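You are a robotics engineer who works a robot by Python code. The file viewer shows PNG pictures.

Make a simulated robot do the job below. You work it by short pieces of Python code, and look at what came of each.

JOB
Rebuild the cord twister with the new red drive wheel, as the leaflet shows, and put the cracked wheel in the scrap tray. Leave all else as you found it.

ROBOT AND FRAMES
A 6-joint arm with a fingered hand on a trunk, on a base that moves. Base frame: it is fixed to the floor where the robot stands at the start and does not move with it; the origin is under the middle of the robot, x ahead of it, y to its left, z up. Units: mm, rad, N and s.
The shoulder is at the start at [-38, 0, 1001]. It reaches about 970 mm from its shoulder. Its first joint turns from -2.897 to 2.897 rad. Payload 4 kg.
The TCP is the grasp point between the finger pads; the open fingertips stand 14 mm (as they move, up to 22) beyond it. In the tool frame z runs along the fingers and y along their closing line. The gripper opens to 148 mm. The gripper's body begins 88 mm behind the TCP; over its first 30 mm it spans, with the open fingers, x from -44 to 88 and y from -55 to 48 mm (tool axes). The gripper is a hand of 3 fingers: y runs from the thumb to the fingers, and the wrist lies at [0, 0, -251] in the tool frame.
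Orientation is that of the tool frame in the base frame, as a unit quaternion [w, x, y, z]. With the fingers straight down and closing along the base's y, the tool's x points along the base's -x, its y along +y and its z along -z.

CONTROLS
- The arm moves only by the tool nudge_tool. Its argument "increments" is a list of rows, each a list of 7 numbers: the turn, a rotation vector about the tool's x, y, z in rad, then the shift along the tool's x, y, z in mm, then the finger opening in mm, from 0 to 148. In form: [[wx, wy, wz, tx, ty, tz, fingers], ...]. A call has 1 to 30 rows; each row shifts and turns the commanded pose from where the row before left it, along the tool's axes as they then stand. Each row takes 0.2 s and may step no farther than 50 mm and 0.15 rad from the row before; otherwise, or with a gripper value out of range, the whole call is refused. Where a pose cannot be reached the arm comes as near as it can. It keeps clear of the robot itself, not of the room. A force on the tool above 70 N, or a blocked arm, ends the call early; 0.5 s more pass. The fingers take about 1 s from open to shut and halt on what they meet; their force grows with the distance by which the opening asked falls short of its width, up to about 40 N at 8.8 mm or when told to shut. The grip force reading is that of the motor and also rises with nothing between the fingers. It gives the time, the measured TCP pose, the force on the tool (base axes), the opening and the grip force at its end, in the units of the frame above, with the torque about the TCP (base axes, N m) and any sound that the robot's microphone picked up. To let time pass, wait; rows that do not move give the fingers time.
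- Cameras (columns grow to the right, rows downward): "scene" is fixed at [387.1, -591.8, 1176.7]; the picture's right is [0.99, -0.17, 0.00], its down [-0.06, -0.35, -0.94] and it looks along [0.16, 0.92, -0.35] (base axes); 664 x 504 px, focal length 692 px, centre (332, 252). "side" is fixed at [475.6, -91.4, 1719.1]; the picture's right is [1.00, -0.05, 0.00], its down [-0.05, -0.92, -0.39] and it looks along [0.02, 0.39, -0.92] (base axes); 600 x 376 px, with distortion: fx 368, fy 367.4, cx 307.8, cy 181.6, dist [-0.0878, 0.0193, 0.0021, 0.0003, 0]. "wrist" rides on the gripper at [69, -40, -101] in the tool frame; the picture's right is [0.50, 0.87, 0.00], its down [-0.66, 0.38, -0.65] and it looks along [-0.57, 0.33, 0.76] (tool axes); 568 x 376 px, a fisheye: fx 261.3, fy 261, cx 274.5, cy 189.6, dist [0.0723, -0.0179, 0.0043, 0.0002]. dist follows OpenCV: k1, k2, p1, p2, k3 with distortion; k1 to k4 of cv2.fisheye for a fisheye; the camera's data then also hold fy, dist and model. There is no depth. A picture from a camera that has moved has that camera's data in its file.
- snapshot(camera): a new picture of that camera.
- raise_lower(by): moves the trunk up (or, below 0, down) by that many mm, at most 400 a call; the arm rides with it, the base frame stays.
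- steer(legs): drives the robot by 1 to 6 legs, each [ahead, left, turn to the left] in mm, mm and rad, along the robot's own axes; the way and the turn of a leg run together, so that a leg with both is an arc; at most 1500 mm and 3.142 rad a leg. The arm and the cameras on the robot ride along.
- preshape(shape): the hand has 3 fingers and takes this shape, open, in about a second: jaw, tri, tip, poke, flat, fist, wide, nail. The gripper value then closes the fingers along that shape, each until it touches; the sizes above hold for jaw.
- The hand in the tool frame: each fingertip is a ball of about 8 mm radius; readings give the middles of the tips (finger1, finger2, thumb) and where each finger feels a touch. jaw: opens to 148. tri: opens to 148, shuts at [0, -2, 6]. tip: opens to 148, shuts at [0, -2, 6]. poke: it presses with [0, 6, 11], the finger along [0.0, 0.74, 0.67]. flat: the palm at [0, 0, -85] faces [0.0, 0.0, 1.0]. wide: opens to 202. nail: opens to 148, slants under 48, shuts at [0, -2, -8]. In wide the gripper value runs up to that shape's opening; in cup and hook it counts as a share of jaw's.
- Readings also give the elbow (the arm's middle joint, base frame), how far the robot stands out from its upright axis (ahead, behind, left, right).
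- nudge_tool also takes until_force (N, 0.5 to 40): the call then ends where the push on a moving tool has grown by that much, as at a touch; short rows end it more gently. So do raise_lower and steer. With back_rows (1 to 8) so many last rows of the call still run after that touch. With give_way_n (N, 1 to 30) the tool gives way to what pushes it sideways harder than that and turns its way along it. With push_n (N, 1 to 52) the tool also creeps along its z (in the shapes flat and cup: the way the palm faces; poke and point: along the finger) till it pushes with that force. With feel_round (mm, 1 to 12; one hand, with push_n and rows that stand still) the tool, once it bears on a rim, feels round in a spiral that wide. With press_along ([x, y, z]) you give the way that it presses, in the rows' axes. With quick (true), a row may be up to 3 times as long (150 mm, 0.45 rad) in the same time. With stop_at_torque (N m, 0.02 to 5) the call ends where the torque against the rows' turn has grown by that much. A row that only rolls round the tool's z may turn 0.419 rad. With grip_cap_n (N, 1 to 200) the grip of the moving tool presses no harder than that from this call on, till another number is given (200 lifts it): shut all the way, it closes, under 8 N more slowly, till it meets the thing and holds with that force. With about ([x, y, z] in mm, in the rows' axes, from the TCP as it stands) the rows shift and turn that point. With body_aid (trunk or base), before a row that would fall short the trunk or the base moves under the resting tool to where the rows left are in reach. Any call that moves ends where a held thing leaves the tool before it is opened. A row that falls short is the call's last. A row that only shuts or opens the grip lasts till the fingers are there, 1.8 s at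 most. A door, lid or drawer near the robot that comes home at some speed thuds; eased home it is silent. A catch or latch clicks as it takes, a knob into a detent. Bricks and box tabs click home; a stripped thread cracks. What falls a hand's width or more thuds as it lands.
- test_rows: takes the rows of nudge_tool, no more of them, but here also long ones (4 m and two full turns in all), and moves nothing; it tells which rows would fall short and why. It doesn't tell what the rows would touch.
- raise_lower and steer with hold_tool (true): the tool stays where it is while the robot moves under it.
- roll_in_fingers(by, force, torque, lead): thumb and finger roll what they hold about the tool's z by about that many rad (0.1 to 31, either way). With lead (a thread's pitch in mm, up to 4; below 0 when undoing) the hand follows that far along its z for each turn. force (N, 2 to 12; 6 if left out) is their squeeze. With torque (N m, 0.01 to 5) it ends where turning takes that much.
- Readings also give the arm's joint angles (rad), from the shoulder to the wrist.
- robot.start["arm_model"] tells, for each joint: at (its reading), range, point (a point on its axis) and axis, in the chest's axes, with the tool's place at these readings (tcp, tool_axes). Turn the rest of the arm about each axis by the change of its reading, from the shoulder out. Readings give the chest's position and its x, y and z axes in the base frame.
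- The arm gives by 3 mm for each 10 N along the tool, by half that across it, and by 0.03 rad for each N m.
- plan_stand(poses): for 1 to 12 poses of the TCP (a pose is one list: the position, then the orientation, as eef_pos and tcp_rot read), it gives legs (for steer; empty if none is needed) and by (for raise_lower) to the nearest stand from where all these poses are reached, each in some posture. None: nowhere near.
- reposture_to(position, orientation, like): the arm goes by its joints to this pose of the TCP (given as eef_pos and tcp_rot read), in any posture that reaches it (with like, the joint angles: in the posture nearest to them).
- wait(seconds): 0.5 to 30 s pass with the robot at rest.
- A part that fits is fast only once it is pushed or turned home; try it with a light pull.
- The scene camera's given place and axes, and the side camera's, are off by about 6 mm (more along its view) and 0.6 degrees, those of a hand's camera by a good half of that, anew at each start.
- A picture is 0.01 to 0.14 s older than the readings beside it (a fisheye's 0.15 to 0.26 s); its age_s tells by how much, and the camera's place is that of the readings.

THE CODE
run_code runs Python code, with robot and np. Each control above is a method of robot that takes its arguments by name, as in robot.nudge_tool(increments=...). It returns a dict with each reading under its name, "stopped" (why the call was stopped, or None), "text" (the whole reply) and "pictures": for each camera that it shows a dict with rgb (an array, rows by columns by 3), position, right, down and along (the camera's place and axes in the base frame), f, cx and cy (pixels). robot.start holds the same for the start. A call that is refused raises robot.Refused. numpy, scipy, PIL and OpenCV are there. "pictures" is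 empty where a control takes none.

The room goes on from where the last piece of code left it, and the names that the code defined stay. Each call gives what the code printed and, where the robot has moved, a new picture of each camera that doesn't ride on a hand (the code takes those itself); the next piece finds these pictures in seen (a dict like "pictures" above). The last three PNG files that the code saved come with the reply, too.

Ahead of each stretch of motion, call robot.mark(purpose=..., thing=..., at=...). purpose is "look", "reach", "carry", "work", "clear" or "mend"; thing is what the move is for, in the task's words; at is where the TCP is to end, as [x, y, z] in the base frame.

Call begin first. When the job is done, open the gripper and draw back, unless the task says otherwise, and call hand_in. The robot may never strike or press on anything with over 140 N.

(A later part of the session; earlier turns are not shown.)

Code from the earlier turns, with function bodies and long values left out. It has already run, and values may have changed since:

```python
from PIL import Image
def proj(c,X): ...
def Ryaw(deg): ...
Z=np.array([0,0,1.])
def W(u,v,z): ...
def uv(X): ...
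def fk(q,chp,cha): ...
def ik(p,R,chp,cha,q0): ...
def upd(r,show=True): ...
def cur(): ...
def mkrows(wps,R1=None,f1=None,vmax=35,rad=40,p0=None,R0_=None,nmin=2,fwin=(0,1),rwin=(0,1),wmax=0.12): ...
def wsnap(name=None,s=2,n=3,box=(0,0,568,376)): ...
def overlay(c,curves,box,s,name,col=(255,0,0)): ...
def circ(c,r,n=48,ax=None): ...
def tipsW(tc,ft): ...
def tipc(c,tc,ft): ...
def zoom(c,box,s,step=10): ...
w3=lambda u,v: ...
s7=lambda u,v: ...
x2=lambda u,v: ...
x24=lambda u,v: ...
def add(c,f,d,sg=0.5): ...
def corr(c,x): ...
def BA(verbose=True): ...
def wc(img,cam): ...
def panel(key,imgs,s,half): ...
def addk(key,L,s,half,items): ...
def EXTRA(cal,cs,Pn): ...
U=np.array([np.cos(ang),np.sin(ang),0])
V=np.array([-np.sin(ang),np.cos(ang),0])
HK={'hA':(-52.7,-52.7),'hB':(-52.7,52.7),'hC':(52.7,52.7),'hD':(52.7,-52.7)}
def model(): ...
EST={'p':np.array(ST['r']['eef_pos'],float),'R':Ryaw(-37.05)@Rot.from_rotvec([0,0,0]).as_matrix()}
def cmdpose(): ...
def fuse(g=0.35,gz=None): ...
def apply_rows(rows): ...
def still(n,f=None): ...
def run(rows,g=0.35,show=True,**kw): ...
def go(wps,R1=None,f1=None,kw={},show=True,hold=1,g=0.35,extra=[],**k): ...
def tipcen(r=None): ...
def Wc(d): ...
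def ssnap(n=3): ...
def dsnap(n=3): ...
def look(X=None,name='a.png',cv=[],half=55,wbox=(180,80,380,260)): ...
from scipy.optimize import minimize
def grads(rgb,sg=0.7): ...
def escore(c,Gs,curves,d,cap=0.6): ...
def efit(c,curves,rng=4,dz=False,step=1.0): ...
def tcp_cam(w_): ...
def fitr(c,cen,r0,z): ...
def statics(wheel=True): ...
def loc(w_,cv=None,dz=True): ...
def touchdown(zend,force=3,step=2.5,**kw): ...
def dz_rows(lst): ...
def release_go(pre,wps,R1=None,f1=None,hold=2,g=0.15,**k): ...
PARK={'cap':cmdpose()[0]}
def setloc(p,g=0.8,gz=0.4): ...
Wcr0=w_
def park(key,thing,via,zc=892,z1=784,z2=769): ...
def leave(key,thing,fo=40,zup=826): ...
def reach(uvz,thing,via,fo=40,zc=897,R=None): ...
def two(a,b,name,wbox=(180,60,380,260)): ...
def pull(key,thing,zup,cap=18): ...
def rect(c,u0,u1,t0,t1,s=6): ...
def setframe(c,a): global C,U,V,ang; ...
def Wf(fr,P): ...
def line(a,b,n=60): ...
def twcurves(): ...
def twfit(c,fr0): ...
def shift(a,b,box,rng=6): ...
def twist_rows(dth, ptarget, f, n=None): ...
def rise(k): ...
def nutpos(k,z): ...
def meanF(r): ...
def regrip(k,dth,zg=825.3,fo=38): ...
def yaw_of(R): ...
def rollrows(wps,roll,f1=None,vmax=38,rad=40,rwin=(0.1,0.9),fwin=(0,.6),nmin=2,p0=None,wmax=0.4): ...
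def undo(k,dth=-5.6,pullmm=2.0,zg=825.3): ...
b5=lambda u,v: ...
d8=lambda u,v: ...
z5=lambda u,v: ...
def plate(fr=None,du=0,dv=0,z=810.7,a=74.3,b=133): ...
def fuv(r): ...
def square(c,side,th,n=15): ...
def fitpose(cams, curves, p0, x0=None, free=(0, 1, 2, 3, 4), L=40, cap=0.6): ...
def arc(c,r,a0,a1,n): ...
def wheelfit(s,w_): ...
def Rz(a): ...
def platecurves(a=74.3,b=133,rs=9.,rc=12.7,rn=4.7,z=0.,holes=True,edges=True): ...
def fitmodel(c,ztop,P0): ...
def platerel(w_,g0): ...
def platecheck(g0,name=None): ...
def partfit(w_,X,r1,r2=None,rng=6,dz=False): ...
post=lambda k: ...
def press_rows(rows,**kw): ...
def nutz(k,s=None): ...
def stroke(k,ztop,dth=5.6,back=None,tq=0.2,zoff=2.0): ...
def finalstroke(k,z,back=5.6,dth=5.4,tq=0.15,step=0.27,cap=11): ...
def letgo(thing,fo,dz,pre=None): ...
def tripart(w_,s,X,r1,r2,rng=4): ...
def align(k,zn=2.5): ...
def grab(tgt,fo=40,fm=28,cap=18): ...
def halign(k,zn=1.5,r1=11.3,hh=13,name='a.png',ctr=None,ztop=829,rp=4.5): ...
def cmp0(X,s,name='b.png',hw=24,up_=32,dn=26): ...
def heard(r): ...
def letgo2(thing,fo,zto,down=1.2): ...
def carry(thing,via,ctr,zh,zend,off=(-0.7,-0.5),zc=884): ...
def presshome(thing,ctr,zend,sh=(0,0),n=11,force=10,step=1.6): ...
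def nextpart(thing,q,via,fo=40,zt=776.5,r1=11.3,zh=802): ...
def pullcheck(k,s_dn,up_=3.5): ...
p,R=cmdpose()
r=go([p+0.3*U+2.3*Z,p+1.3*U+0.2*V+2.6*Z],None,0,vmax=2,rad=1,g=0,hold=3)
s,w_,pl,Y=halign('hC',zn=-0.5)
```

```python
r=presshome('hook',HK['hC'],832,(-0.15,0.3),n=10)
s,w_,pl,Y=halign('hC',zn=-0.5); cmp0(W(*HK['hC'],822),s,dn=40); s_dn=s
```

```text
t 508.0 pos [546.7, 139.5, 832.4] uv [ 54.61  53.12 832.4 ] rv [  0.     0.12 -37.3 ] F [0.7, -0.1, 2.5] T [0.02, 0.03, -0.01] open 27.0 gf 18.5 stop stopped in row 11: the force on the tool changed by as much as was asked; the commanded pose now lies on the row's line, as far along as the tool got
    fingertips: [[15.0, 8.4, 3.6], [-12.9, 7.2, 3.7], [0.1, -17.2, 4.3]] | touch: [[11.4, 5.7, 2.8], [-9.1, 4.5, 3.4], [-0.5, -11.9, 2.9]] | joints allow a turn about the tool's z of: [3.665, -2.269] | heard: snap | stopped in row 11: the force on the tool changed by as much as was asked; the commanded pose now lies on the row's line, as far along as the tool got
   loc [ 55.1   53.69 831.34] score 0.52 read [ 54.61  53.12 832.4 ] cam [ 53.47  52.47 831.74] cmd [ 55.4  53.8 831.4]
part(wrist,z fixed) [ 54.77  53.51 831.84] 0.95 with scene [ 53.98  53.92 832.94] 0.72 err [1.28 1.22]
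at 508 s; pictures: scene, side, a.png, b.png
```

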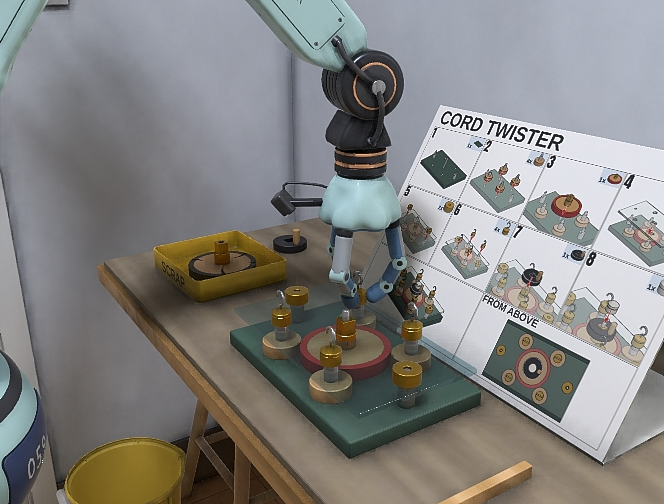

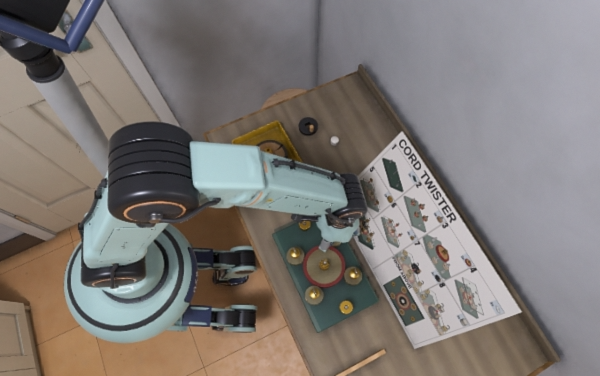

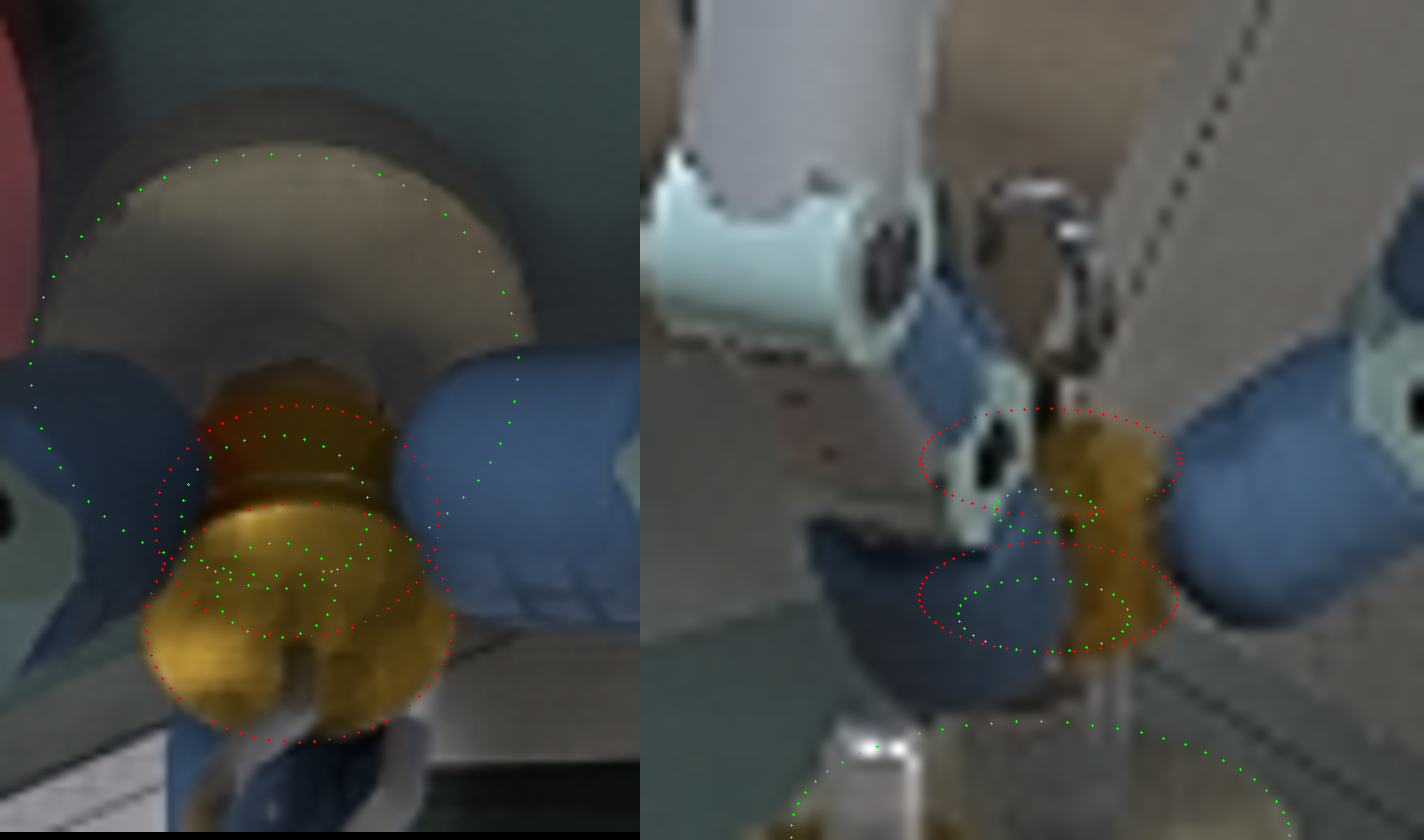

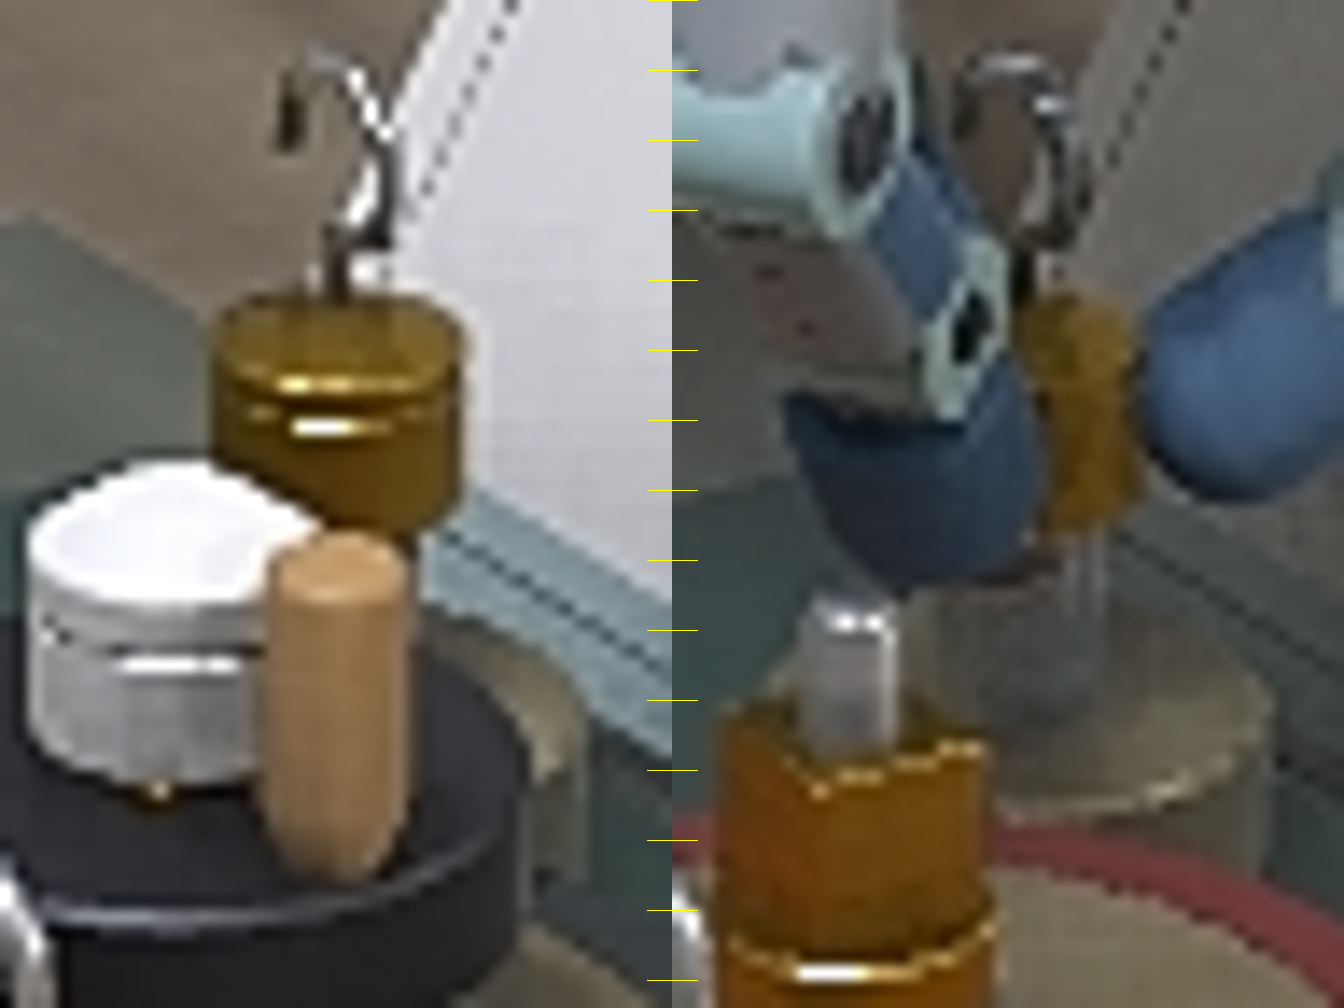

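```python
EST['p']=W(54.7,53.3,830.8)
r=run(dz_rows([(3.5/3,0)]*3)+still(2,0),g=0,show=False)
s=ssnap(); m=proj(s,W(*HK['hC'],798))[0].astype(int); sh=shift(s_dn,s,(m[0]+7,m[1]-4,m[0]+20,m[1]+8),4)
print('pull F',meanF(r),heard(r),'spindle moved px',sh)
if not heard(r) and sh[0][1]<-0.4:
    letgo2('hook',38,874,down=2.4)
    Whub=Wc(wsnap())
    s,w_,rel=nextpart('black crank',uv(PARK['crank'])+np.array([1,0,0]),[(62,215)],fo=70,zt=775.5,r1=28.5,zh=804)
    cmp0(W(*HK['hC'],822),s,dn=40)
zoom(Wcr0,(150,50,420,300),4).save('c.png')
```

```text
pull F [ 0.26  0.52 -0.52] [] spindle moved px (array([ 0.3 , -1.45]), np.float64(0.7876535058021545))
t 511.0 pos [543.6, 140.5, 875.7] uv [ 52.14  55.24 875.7 ] rv [  0.    0.  -37.3] F [0.5, -0.5, -0.8] T [0.0, -0.02, -0.01] open 37.9 gf 0.0 stop None
    fingertips: [[23.4, 13.0, 5.7], [-22.8, 12.5, 6.3], [-0.3, -26.9, 5.9]] | joints allow a turn about the tool's z of: [3.665, -2.269]
    read-cmd [-3.11  0.8   1.7 ] rows 5
t 514.2 pos [499.4, 487.4, 805.4] uv [145.35 392.29 805.4 ] rv [  0.     0.12 -37.3 ] F [0.3, 0.7, 0.6] T [0.02, -0.03, 0.04] open 68.9 gf 0.0 stop None
    mean force: [0.14, 0.12, -0.3] | fingertips: [[37.1, 21.6, 5.5], [-37.5, 20.7, 6.2], [0.0, -42.2, 6.1]] | joints allow a turn about the tool's z of: [2.967, -2.967]
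    read-cmd [-0.24 -0.85  1.4 ] rows 16
part [144.67 395.2  775.5 ] score 0.76 rel uv [ -0.3    1.75 -29.24] tool [ 1.61  0.63 29.25] tcpcam [144.97 393.45 804.74] cmd [145.9  392.98 804.  ]
at 514 s; pictures: scene, side, a.png, b.png, c.png
```

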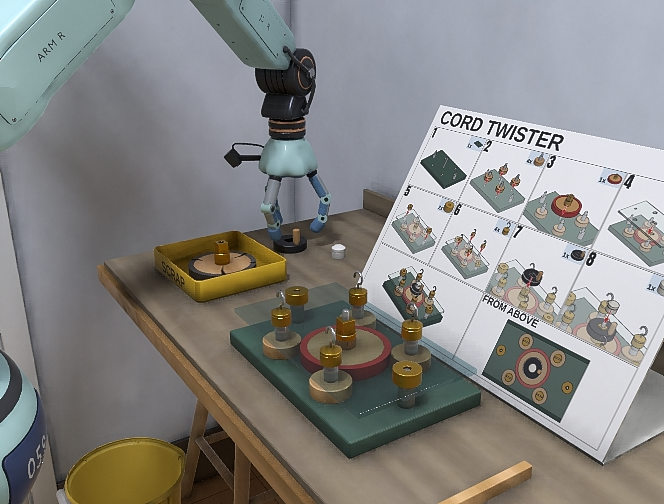

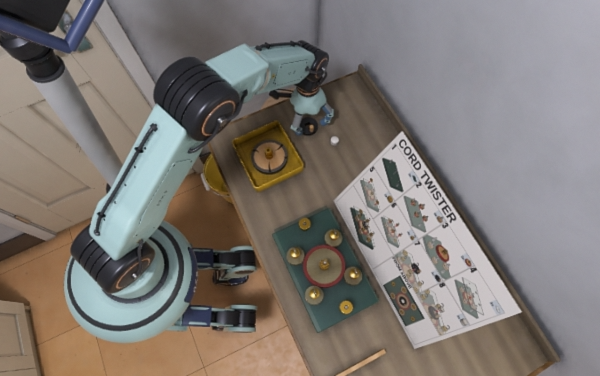

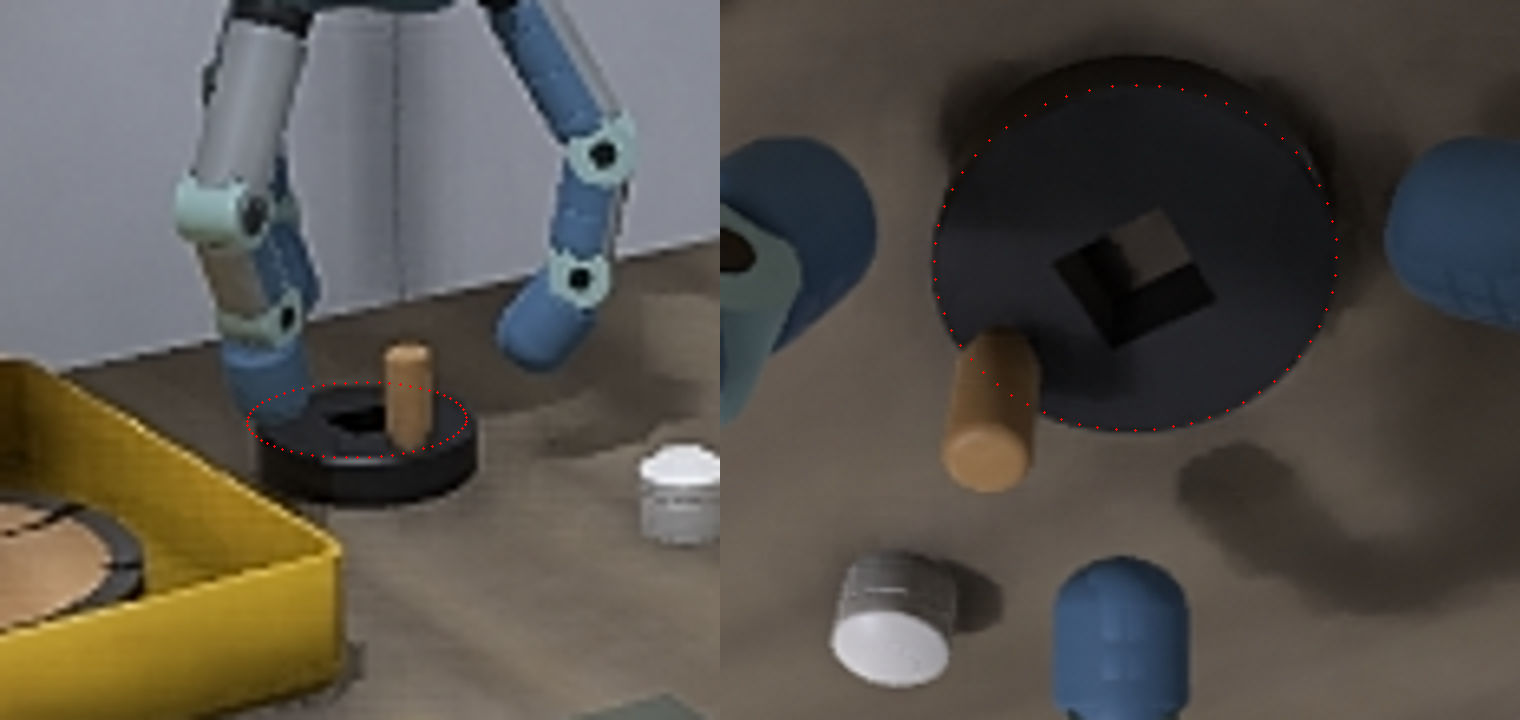

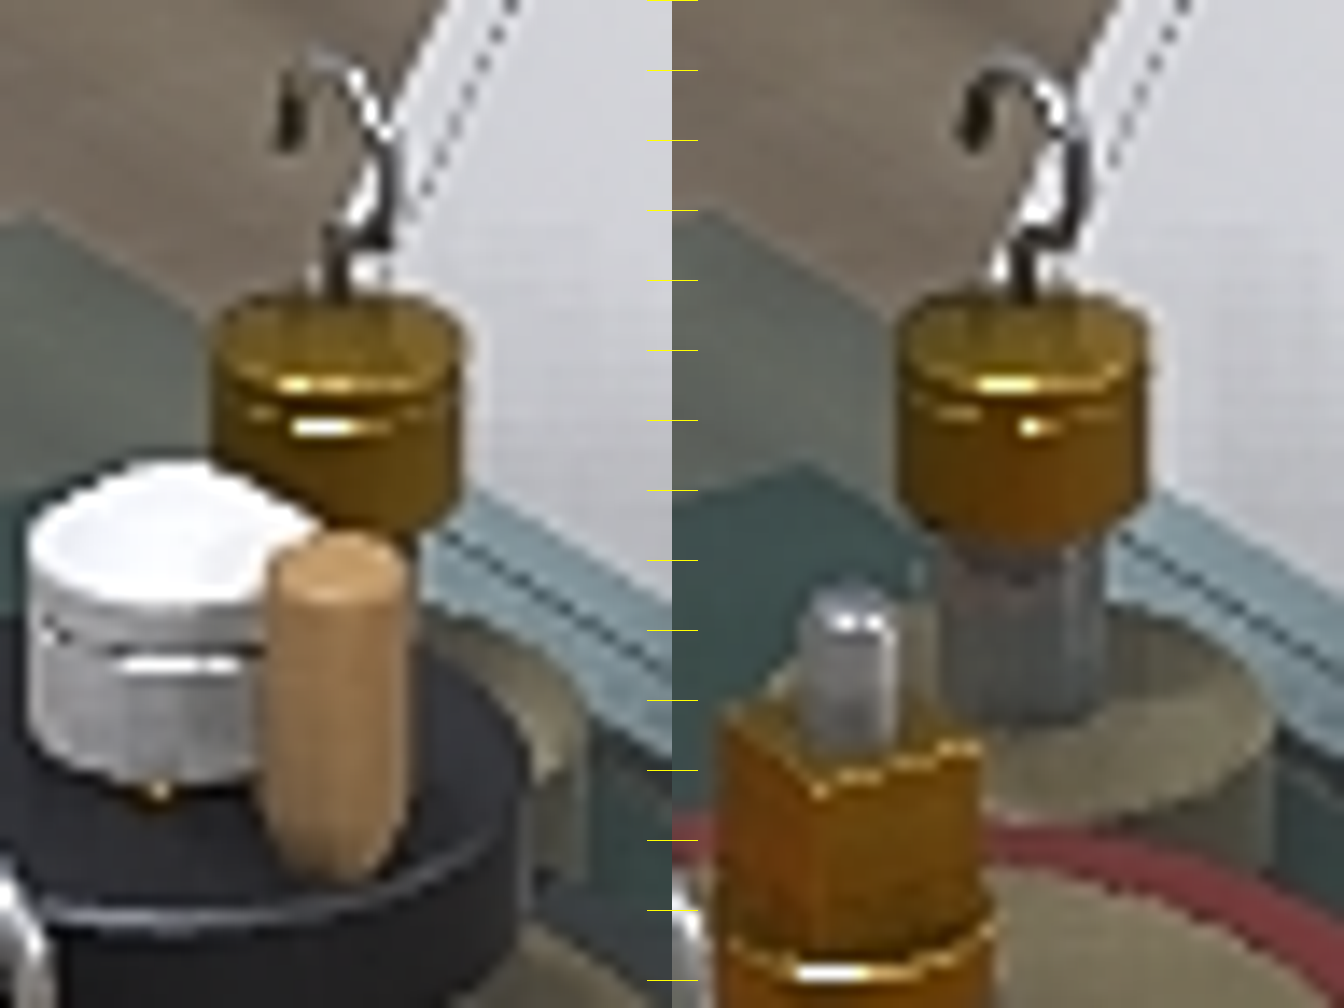

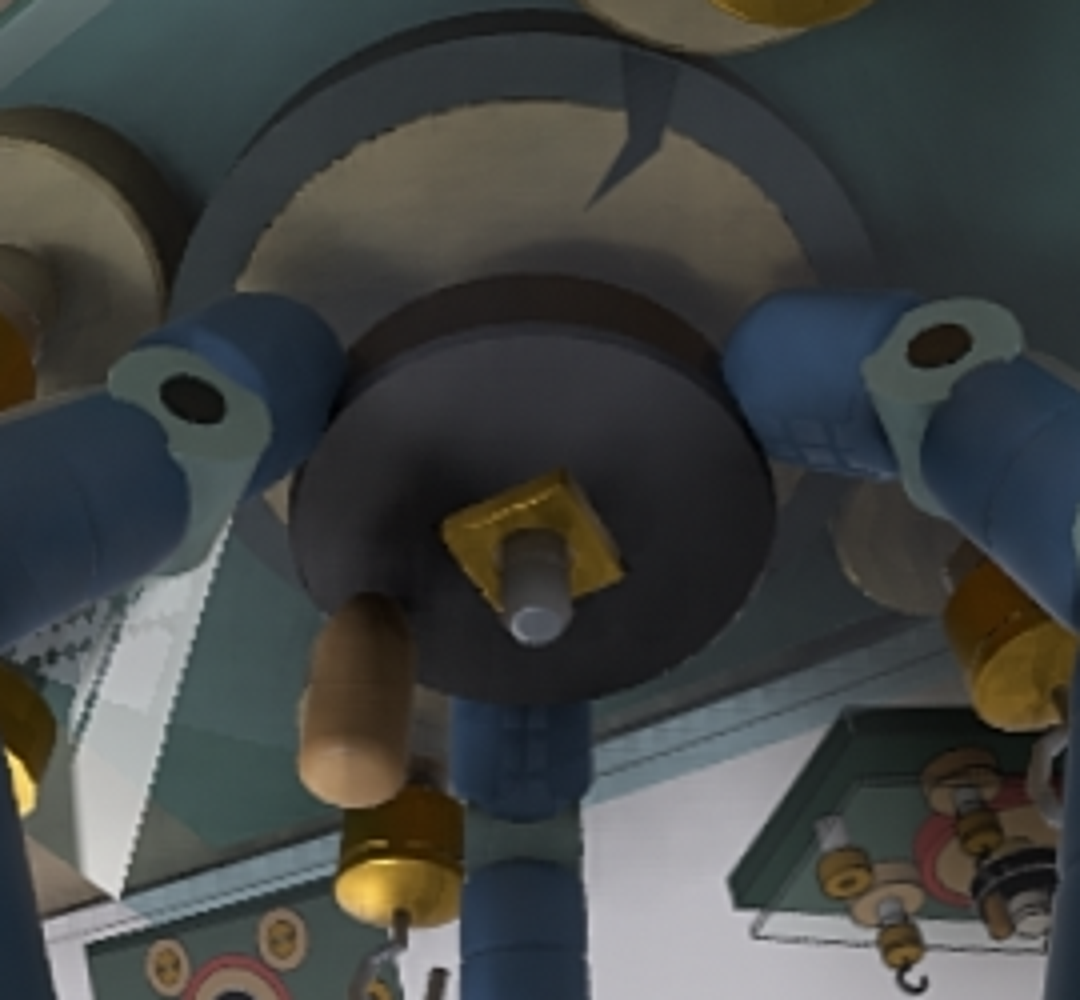

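```python
ANG=np.arctan2(U[1],U[0])
def sqfit(c,X,side,th0=0,extra=None,fs=False):
    Gs=grads(c['rgb'])
    def f(x):
        Y=X+np.r_[x[:2],0]; cv=square(Y,side+(x[3] if fs else 0),ANG+x[2]/10,25)
        return -escore(c,Gs,cv,np.zeros(3))
    best=min((f([a,b,t,0]),a,b,t) for a in np.arange(-2,2.1,1) for b in np.arange(-2,2.1,1) for t in np.radians(np.arange(-20,21,4)+th0)*10)
    x0=np.array(list(best[1:])+[0]); o=minimize(f,x0,method='Nelder-Mead',options=dict(initial_simplex=np.vstack([x0,x0+0.4*np.eye(4)]),xatol=.01,fatol=1e-6))
    x=o.x; Y=X+np.r_[x[:2],0]; print('square at',uv(Y),'angle',round(np.degrees(x[2]/10),1),'side',round(side+(x[3] if fs else 0),2),'score',round(-o.fun,2))
    return Y,np.degrees(x[2]/10),square(Y,side+(x[3] if fs else 0),ANG+x[2]/10,12)
Y,a1,cv1=sqfit(w_,W(144.7,395.2,775.5),16.3,fs=True)
A=overlay(w_,cv1,(250,120,320,180),8,None)
pl=loc(Whub); dl=tcp_cam(Whub)[0]-pl
Y2,a2,cv2=sqfit(Whub,W(0,0,830.5)+dl,15.5,fs=True); m=proj(Whub,Y2)[0].astype(int)
B=overlay(Whub,cv2,(m[0]-35,m[1]-30,m[0]+35,m[1]+30),8,None)
Y3,a3,cv3=sqfit(s,W(0,0,830.5),15.5); m=proj(s,Y3)[0].astype(int)
C_=overlay(s,cv3,(m[0]-17,m[1]-15,m[0]+18,m[1]+15),16,None)
im=Image.new('RGB',(560*3,480)); [im.paste(x,(560*i,0)) for i,x in enumerate([A,B,C_])]; im.save('a.png')
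print(sqfit(Wc(Wcr0) if 'tcp' in Wcr0 and not np.allclose(Wc(Wcr0)['position'],Wcr0['position']) and False else Wcr0,W(0,0,830.5),15.5,fs=True)[:2])
```

```text
square at [145.38 394.68 775.5 ] angle 1.4 side 17.4 score 0.97
   loc [ 52.31  54.89 873.62] score 0.67 read [145.35 392.29 805.4 ] cam [ 52.29  53.39 874.11] cmd [145.9  392.98 804.  ]
square at [  0.48  -2.84 831.  ] angle 0.2 side 15.99 score 0.88
square at [  1.41   0.59 830.5 ] angle -10.6 side 15.5 score 0.92
square at [  1.7   -0.69 830.5 ] angle -0.8 side 15.86 score 0.82
(array([518.68,  69.43, 830.5 ]), np.float64(-0.8165171198278428))
at 514 s; pictures: a.png
```

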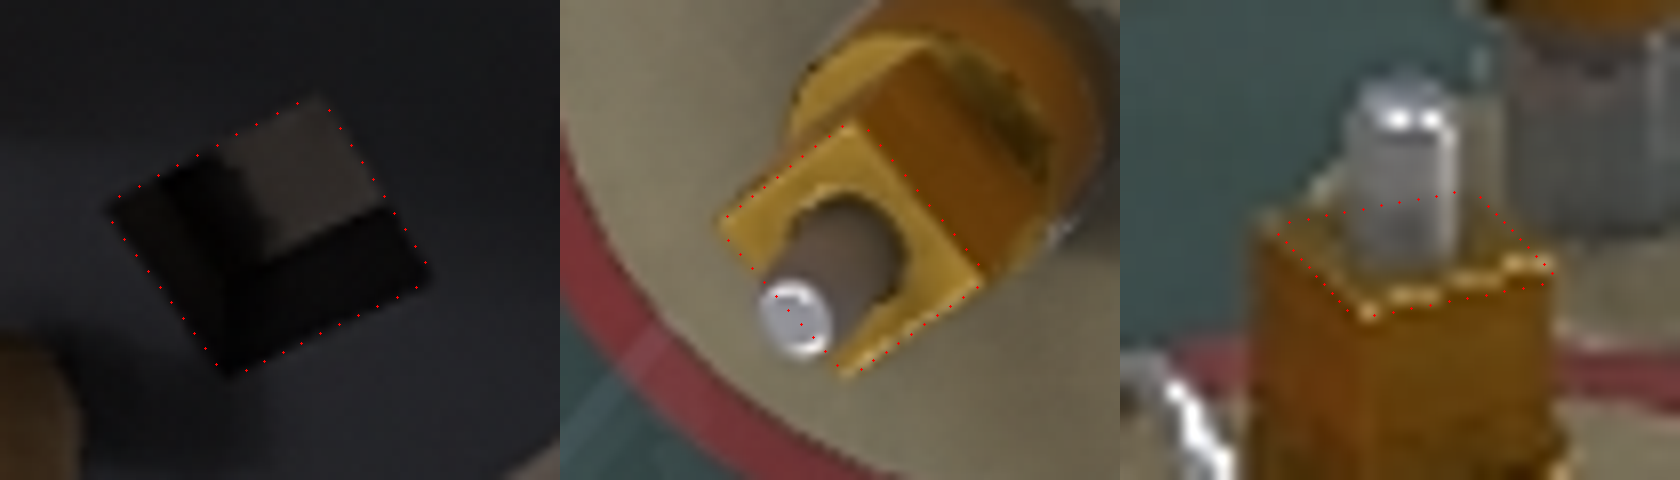

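```python
p,R=cmdpose()
r=grab(p+0.2*U+1.2*V-27.4*Z,fo=70,fm=62,cap=15)
w_=Wc(wsnap()); rel2,cv=partfit(w_,tcp_cam(w_)[0]-1.5*Z,28.5,None,dz=True,rng=2); print(tipcen())
Y,a1,cv1=sqfit(w_,tcp_cam(w_)[0]+rel2,17.3)
overlay(w_,cv+cv1,(180,80,380,260),4,'b.png')
```

```text
t 516.7 pos [498.1, 489.1, 775.9] uv [144.81 394.36 775.9 ] rv [  0.     0.12 -37.3 ] F [0.1, -0.2, 0.1] T [-0.01, 0.0, 0.02] open 57.3 gf 15.4 stop None
    mean force: [-0.1, 0.0, 0.59] | fingertips: [[29.3, 17.1, 3.6], [-27.4, 17.1, 4.9], [0.6, -35.3, 5.4]] | touch: [[24.8, 13.3, 5.1], [-24.5, 13.1, 5.0], [0.1, -30.4, 5.2]] | joints allow a turn about the tool's z of: [2.967, -2.967]
    read-cmd [-1.26 -0.33 -0.7 ] rows 10
part [145.77 393.27 775.58] score 0.73 rel uv [-0.81 -0.56  0.07] tool [-0.08 -0.99 -0.07] tcpcam [146.58 393.83 775.52] cmd [146.1  394.18 776.6 ]
(array([ 0.95, -1.43, 33.87]), array([143.08, 394.48, 771.27]))
square at [145.67 393.5  775.58] angle 0.5 side 17.3 score 0.97
at 517 s; pictures: scene, side, b.png
```

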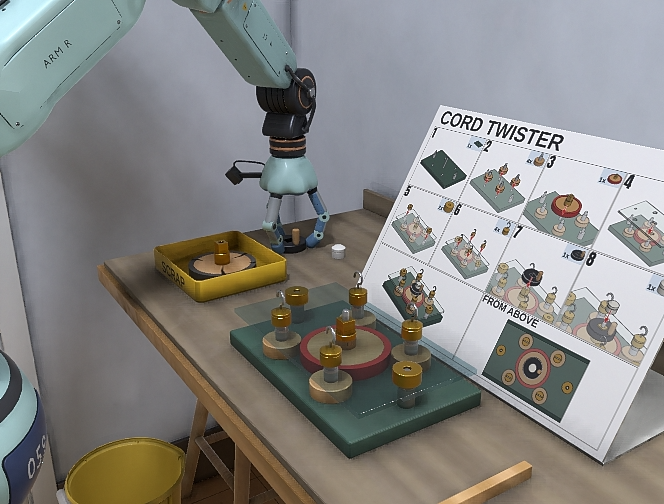

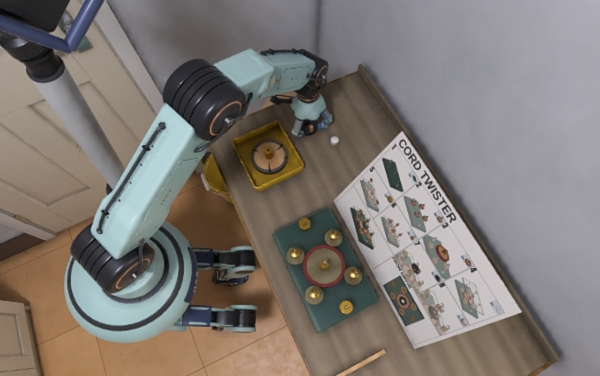

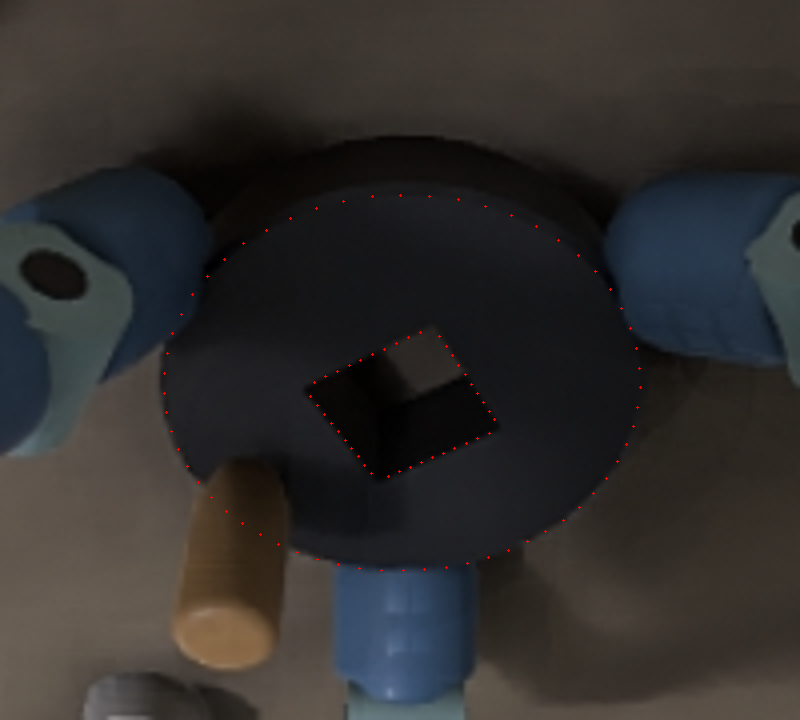

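```python
r=carry('black crank',[(50,215)],(0,0),847,830,off=(1.2,0.6),zc=892)
s=ssnap(); w_=Wc(wsnap()); pl=loc(w_); dl=tcp_cam(w_)[0]-pl
w2=dict(w_); w2['position']=w_['position']-dl
Y,a1,cv1=sqfit(w2,pl-0.8*U-0.5*V,17.3)
cv=cv1+[circ(Y,28.5,80),circ(Y-12.5*Z,28.5,80)]+[(c,(0,255,0)) for c in square(W(0,0,830.5),16,ANG)+[circ(W(0,0,842),4,20),circ(W(0,0,815),11,30),circ(W(0,0,799.5),44,100)]]
a=overlay(w2,cv,(200,70,370,240),5,None); m=proj(s,W(0,0,830))[0].astype(int)
b=overlay(s,cv,(m[0]-35,m[1]-40,m[0]+35,m[1]+30),12,None)
im=Image.new('RGB',(a.width+b.width,850)); im.paste(a,(0,0)); im.paste(b,(a.width,0)); im.save('a.png')
```

```text
t 521.4 pos [514.7, 72.0, 846.2] uv [ -0.98   3.22 846.2 ] rv [  0.     0.12 -37.3 ] F [-0.3, 0.5, -0.1] T [0.03, -0.01, 0.02] open 57.1 gf 15.0 stop None
    mean force: [0.42, -0.12, -0.3] | fingertips: [[29.3, 17.1, 3.6], [-27.4, 17.1, 4.9], [0.6, -35.3, 5.4]] | touch: [[24.5, 12.4, 4.6], [-24.3, 14.3, 5.3], [0.3, -30.3, 5.0]] | joints allow a turn about the tool's z of: [3.84, -2.094]
    read-cmd [-3.02  1.58 -0.8 ] rows 23
   loc [ -0.1    2.51 844.53] score 0.51 read [ -0.98   3.22 846.2 ] cam [ -0.98   2.01 844.79] cmd [  1.2   0.6 847. ]
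square at [ -1.08   2.18 844.53] angle 0.7 side 17.3 score 0.84
at 521 s; pictures: scene, side, a.png
```

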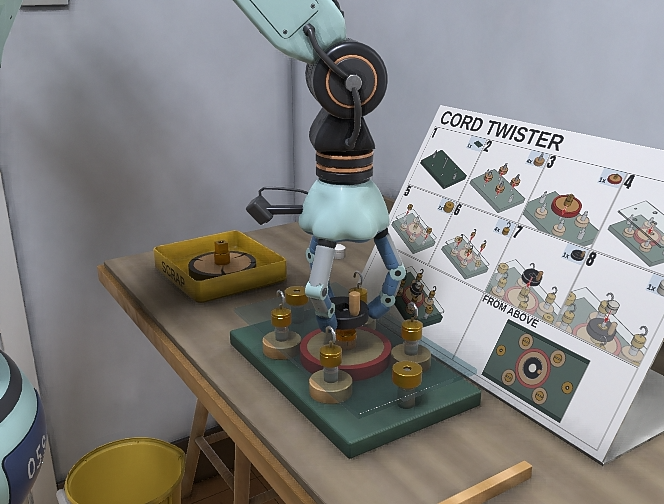

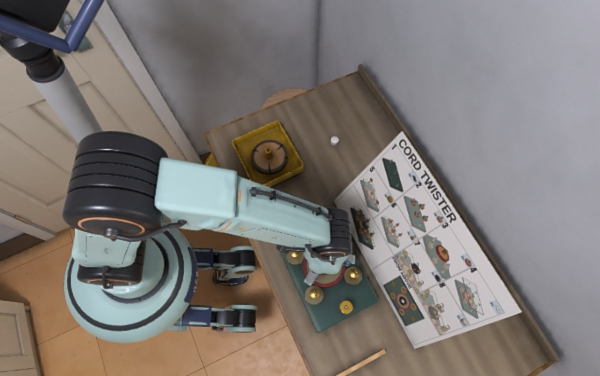

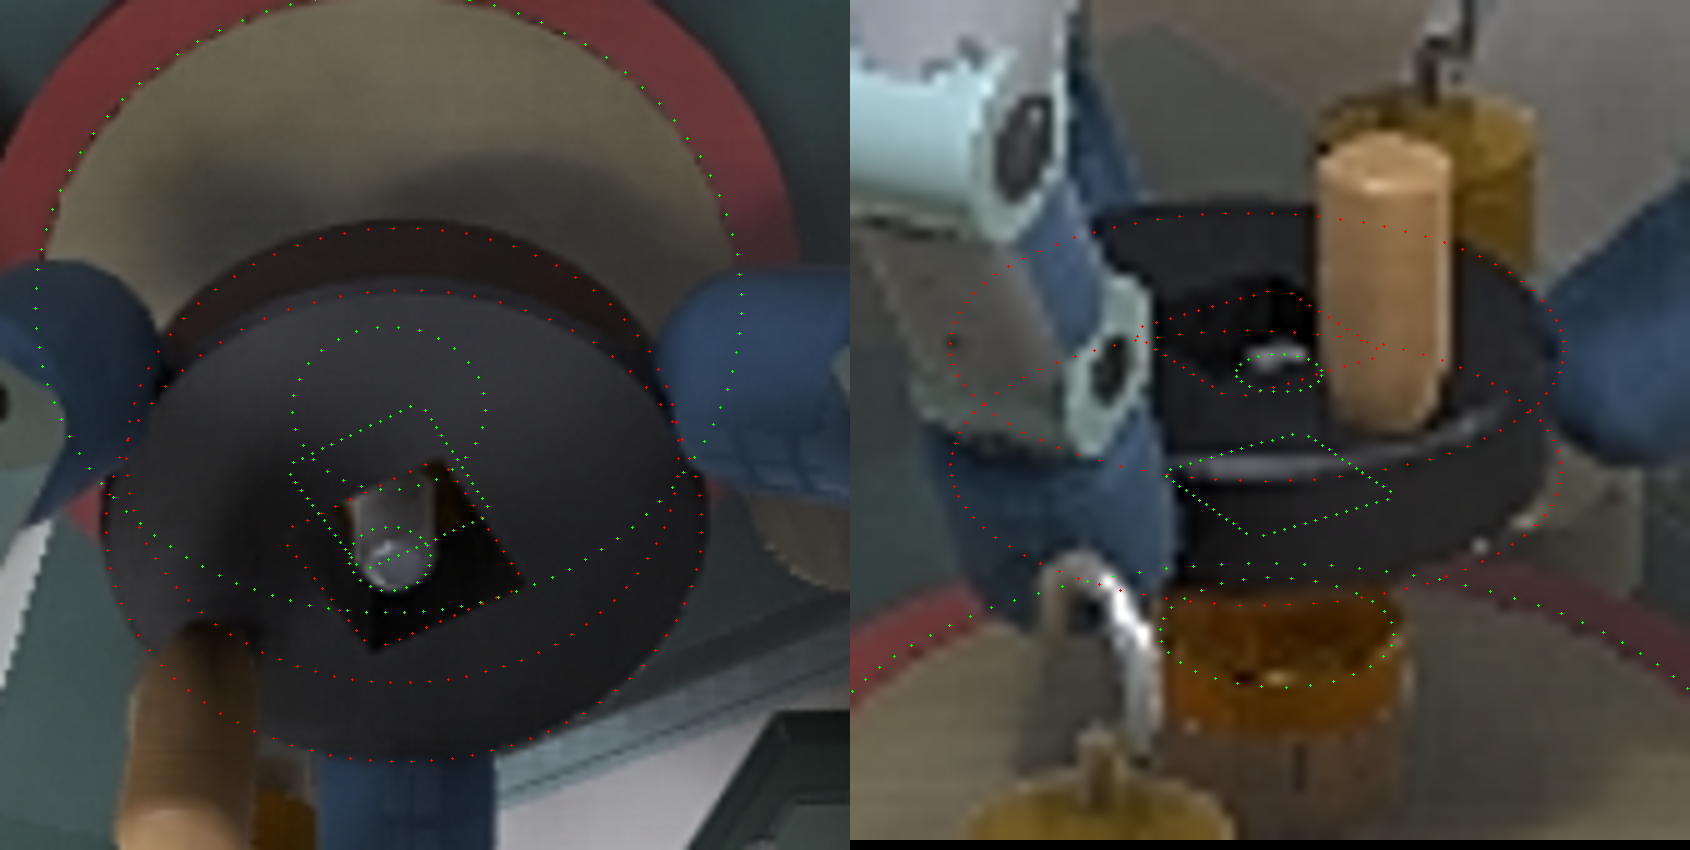

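```python
p,R=cmdpose()
r=go([p+0.8*U-1.3*V-0.8*Z],Ryaw(-37.05),0,vmax=3,g=0,hold=3)
def calign():
    s=ssnap(); w_=Wc(wsnap()); pl=loc(w_); dl=tcp_cam(w_)[0]-pl
    w2=dict(w_); w2['position']=w_['position']-dl
    Y,a1,cv1=sqfit(w2,pl-1.7*U-0.0*V+1.0*Z,17.3)
    cv=cv1+[circ(Y,28.5,80),circ(Y-12.5*Z,28.5,80)]+[(c,(0,255,0)) for c in [circ(W(0,0,843),4,20),circ(W(0,0,815),11,30),circ(W(0,0,799.5),44,100)]]
    a=overlay(w2,cv,(240,140,320,220),10.5,None); m=proj(s,W(0,0,830))[0].astype(int)
    b=overlay(s,cv,(m[0]-35,m[1]-40,m[0]+35,m[1]+30),12,None)
    im=Image.new('RGB',(a.width+b.width,850)); im.paste(a,(0,0)); im.paste(b,(a.width,0)); im.save('a.png'); return s,w_
s,w_=calign()
```

```text
t 522.5 pos [517.2, 70.4, 845.2] uv [  0.71   0.78 845.2 ] rv [  0.     0.12 -37.3 ] F [-0.5, 0.3, -0.2] T [0.0, 0.02, 0.03] open 57.1 gf 15.2 stop None
    mean force: [-0.18, 0.03, -0.4] | fingertips: [[29.3, 17.1, 3.6], [-27.4, 17.1, 4.9], [0.6, -35.3, 5.4]] | touch: [[25.5, 13.2, 5.1], [-24.1, 13.7, 4.8], [0.2, -30.2, 5.3]] | joints allow a turn about the tool's z of: [3.84, -2.094]
    read-cmd [-1.76  0.87 -1.  ] rows 5
   loc [  1.29   0.61 845.74] score 0.49 read [  0.71   0.78 845.2 ] cam [  0.98   1.25 845.57] cmd [  2.   -0.7 846.2]
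square at [ -0.41   0.82 846.74] angle -0.5 side 17.3 score 0.81
at 523 s; pictures: scene, side, a.png
```

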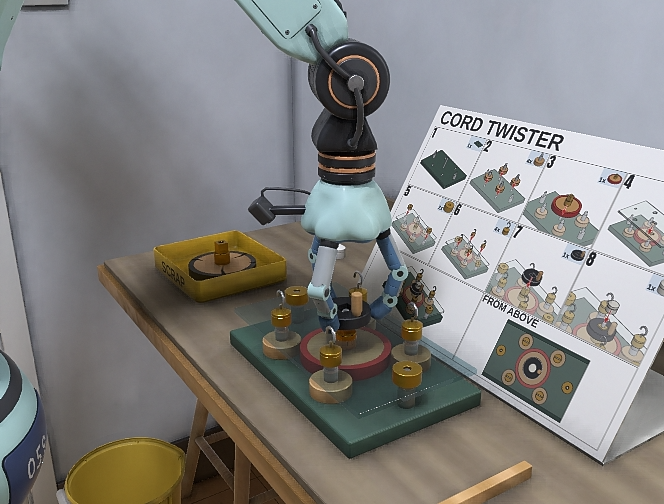

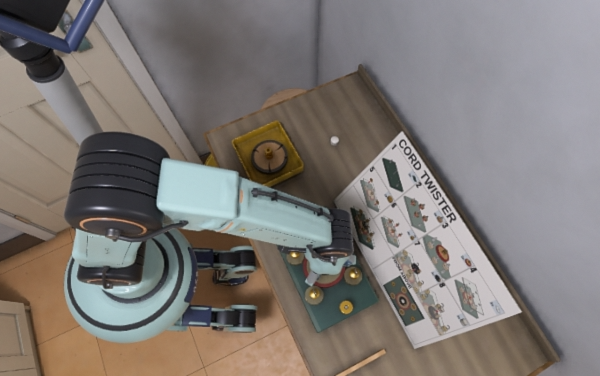

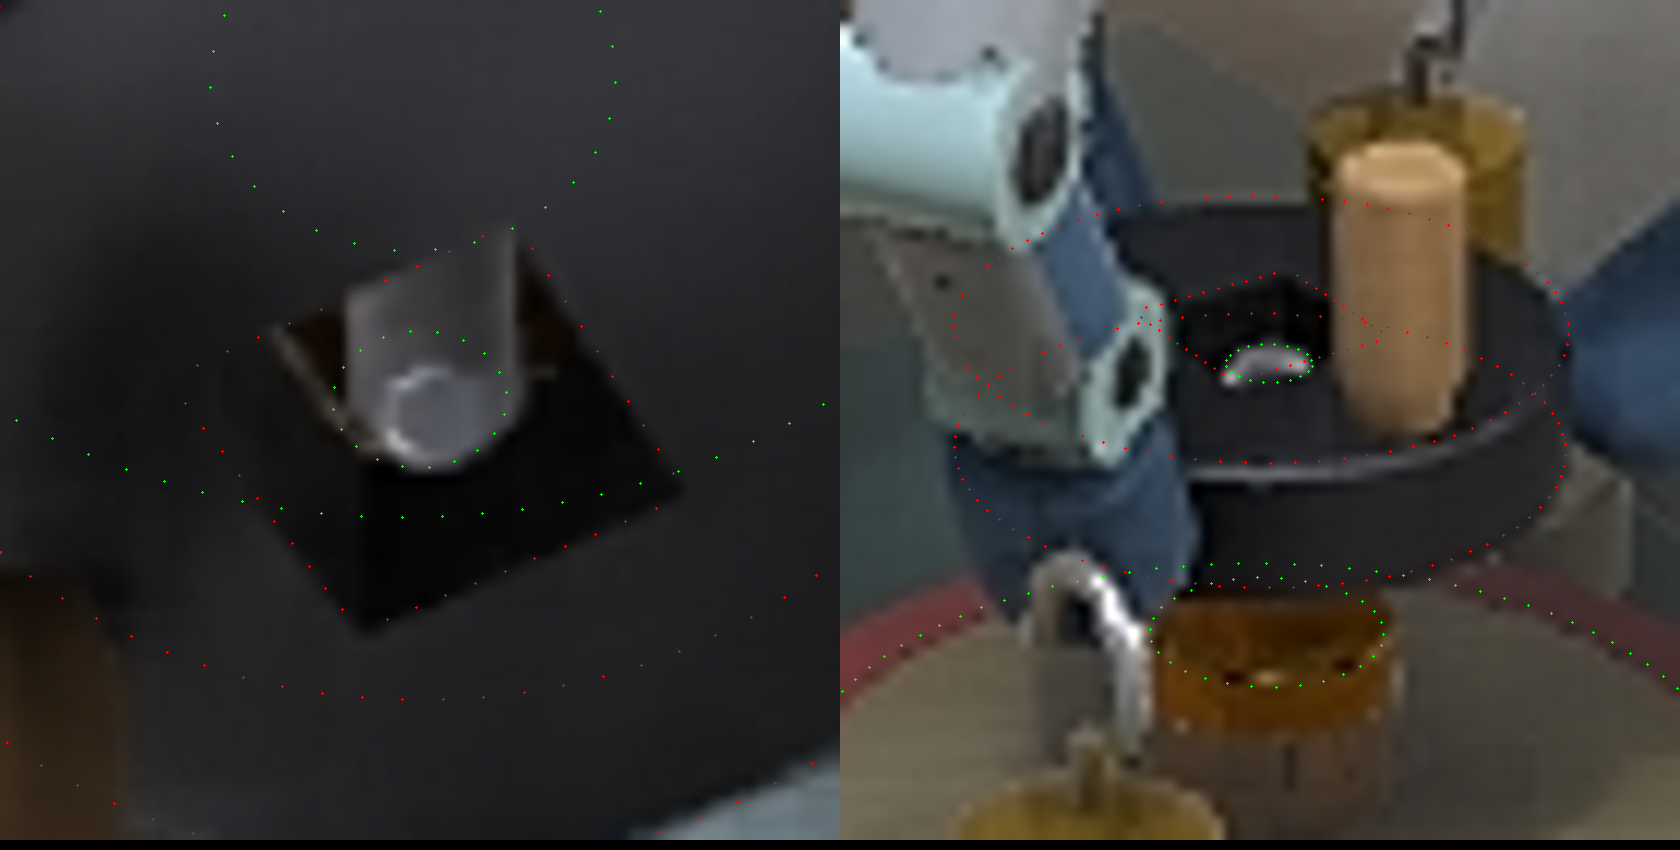

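```python
p,R=cmdpose()
rows=[[0,0,0,*map(float,R.T@(-0.15*U+0.15*V-1.6*Z)),0.]]+[[0,0,0,*map(float,R.T@(-1.9*Z)),0.] for i in range(10)]
r=press_rows(rows,until_force=5)
if r['stopped']: EST['p'][2]=cur()[0][2]-0.5
s,w_=calign(); cmp0(W(0,0,822),s,hw=35,up_=40,dn=25)
```

```text
t 525.3 pos [516.3, 70.0, 829.6] uv [ -0.27   0.76 829.6 ] rv [ -0.12   0.12 -37.3 ] F [1.3, 0.1, 0.8] T [-0.02, 0.01, 0.02] open 56.7 gf 14.9 stop stopped in row 11: the force on the tool changed by as much as was asked; the commanded pose now lies on the row's line, as far along as the tool got
    fingertips: [[29.6, 16.9, 5.1], [-28.4, 16.0, 4.1], [0.6, -35.3, 5.4]] | touch: [[25.2, 12.7, 4.6], [-24.0, 14.1, 4.6], [0.2, -30.6, 5.3]] | joints allow a turn about the tool's z of: [3.84, -2.094] | stopped in row 11: the force on the tool changed by as much as was asked; the commanded pose now lies on the row's line, as far along as the tool got
   loc [  1.62   0.02 827.91] score 0.48 read [ -0.27   0.76 829.6 ] cam [  0.56   0.12 827.97] cmd [  1.85  -0.55 829.1 ]
square at [  1.79  -0.66 828.91] angle -2.9 side 17.3 score 0.92
at 525 s; pictures: scene, side, a.png, b.png
```

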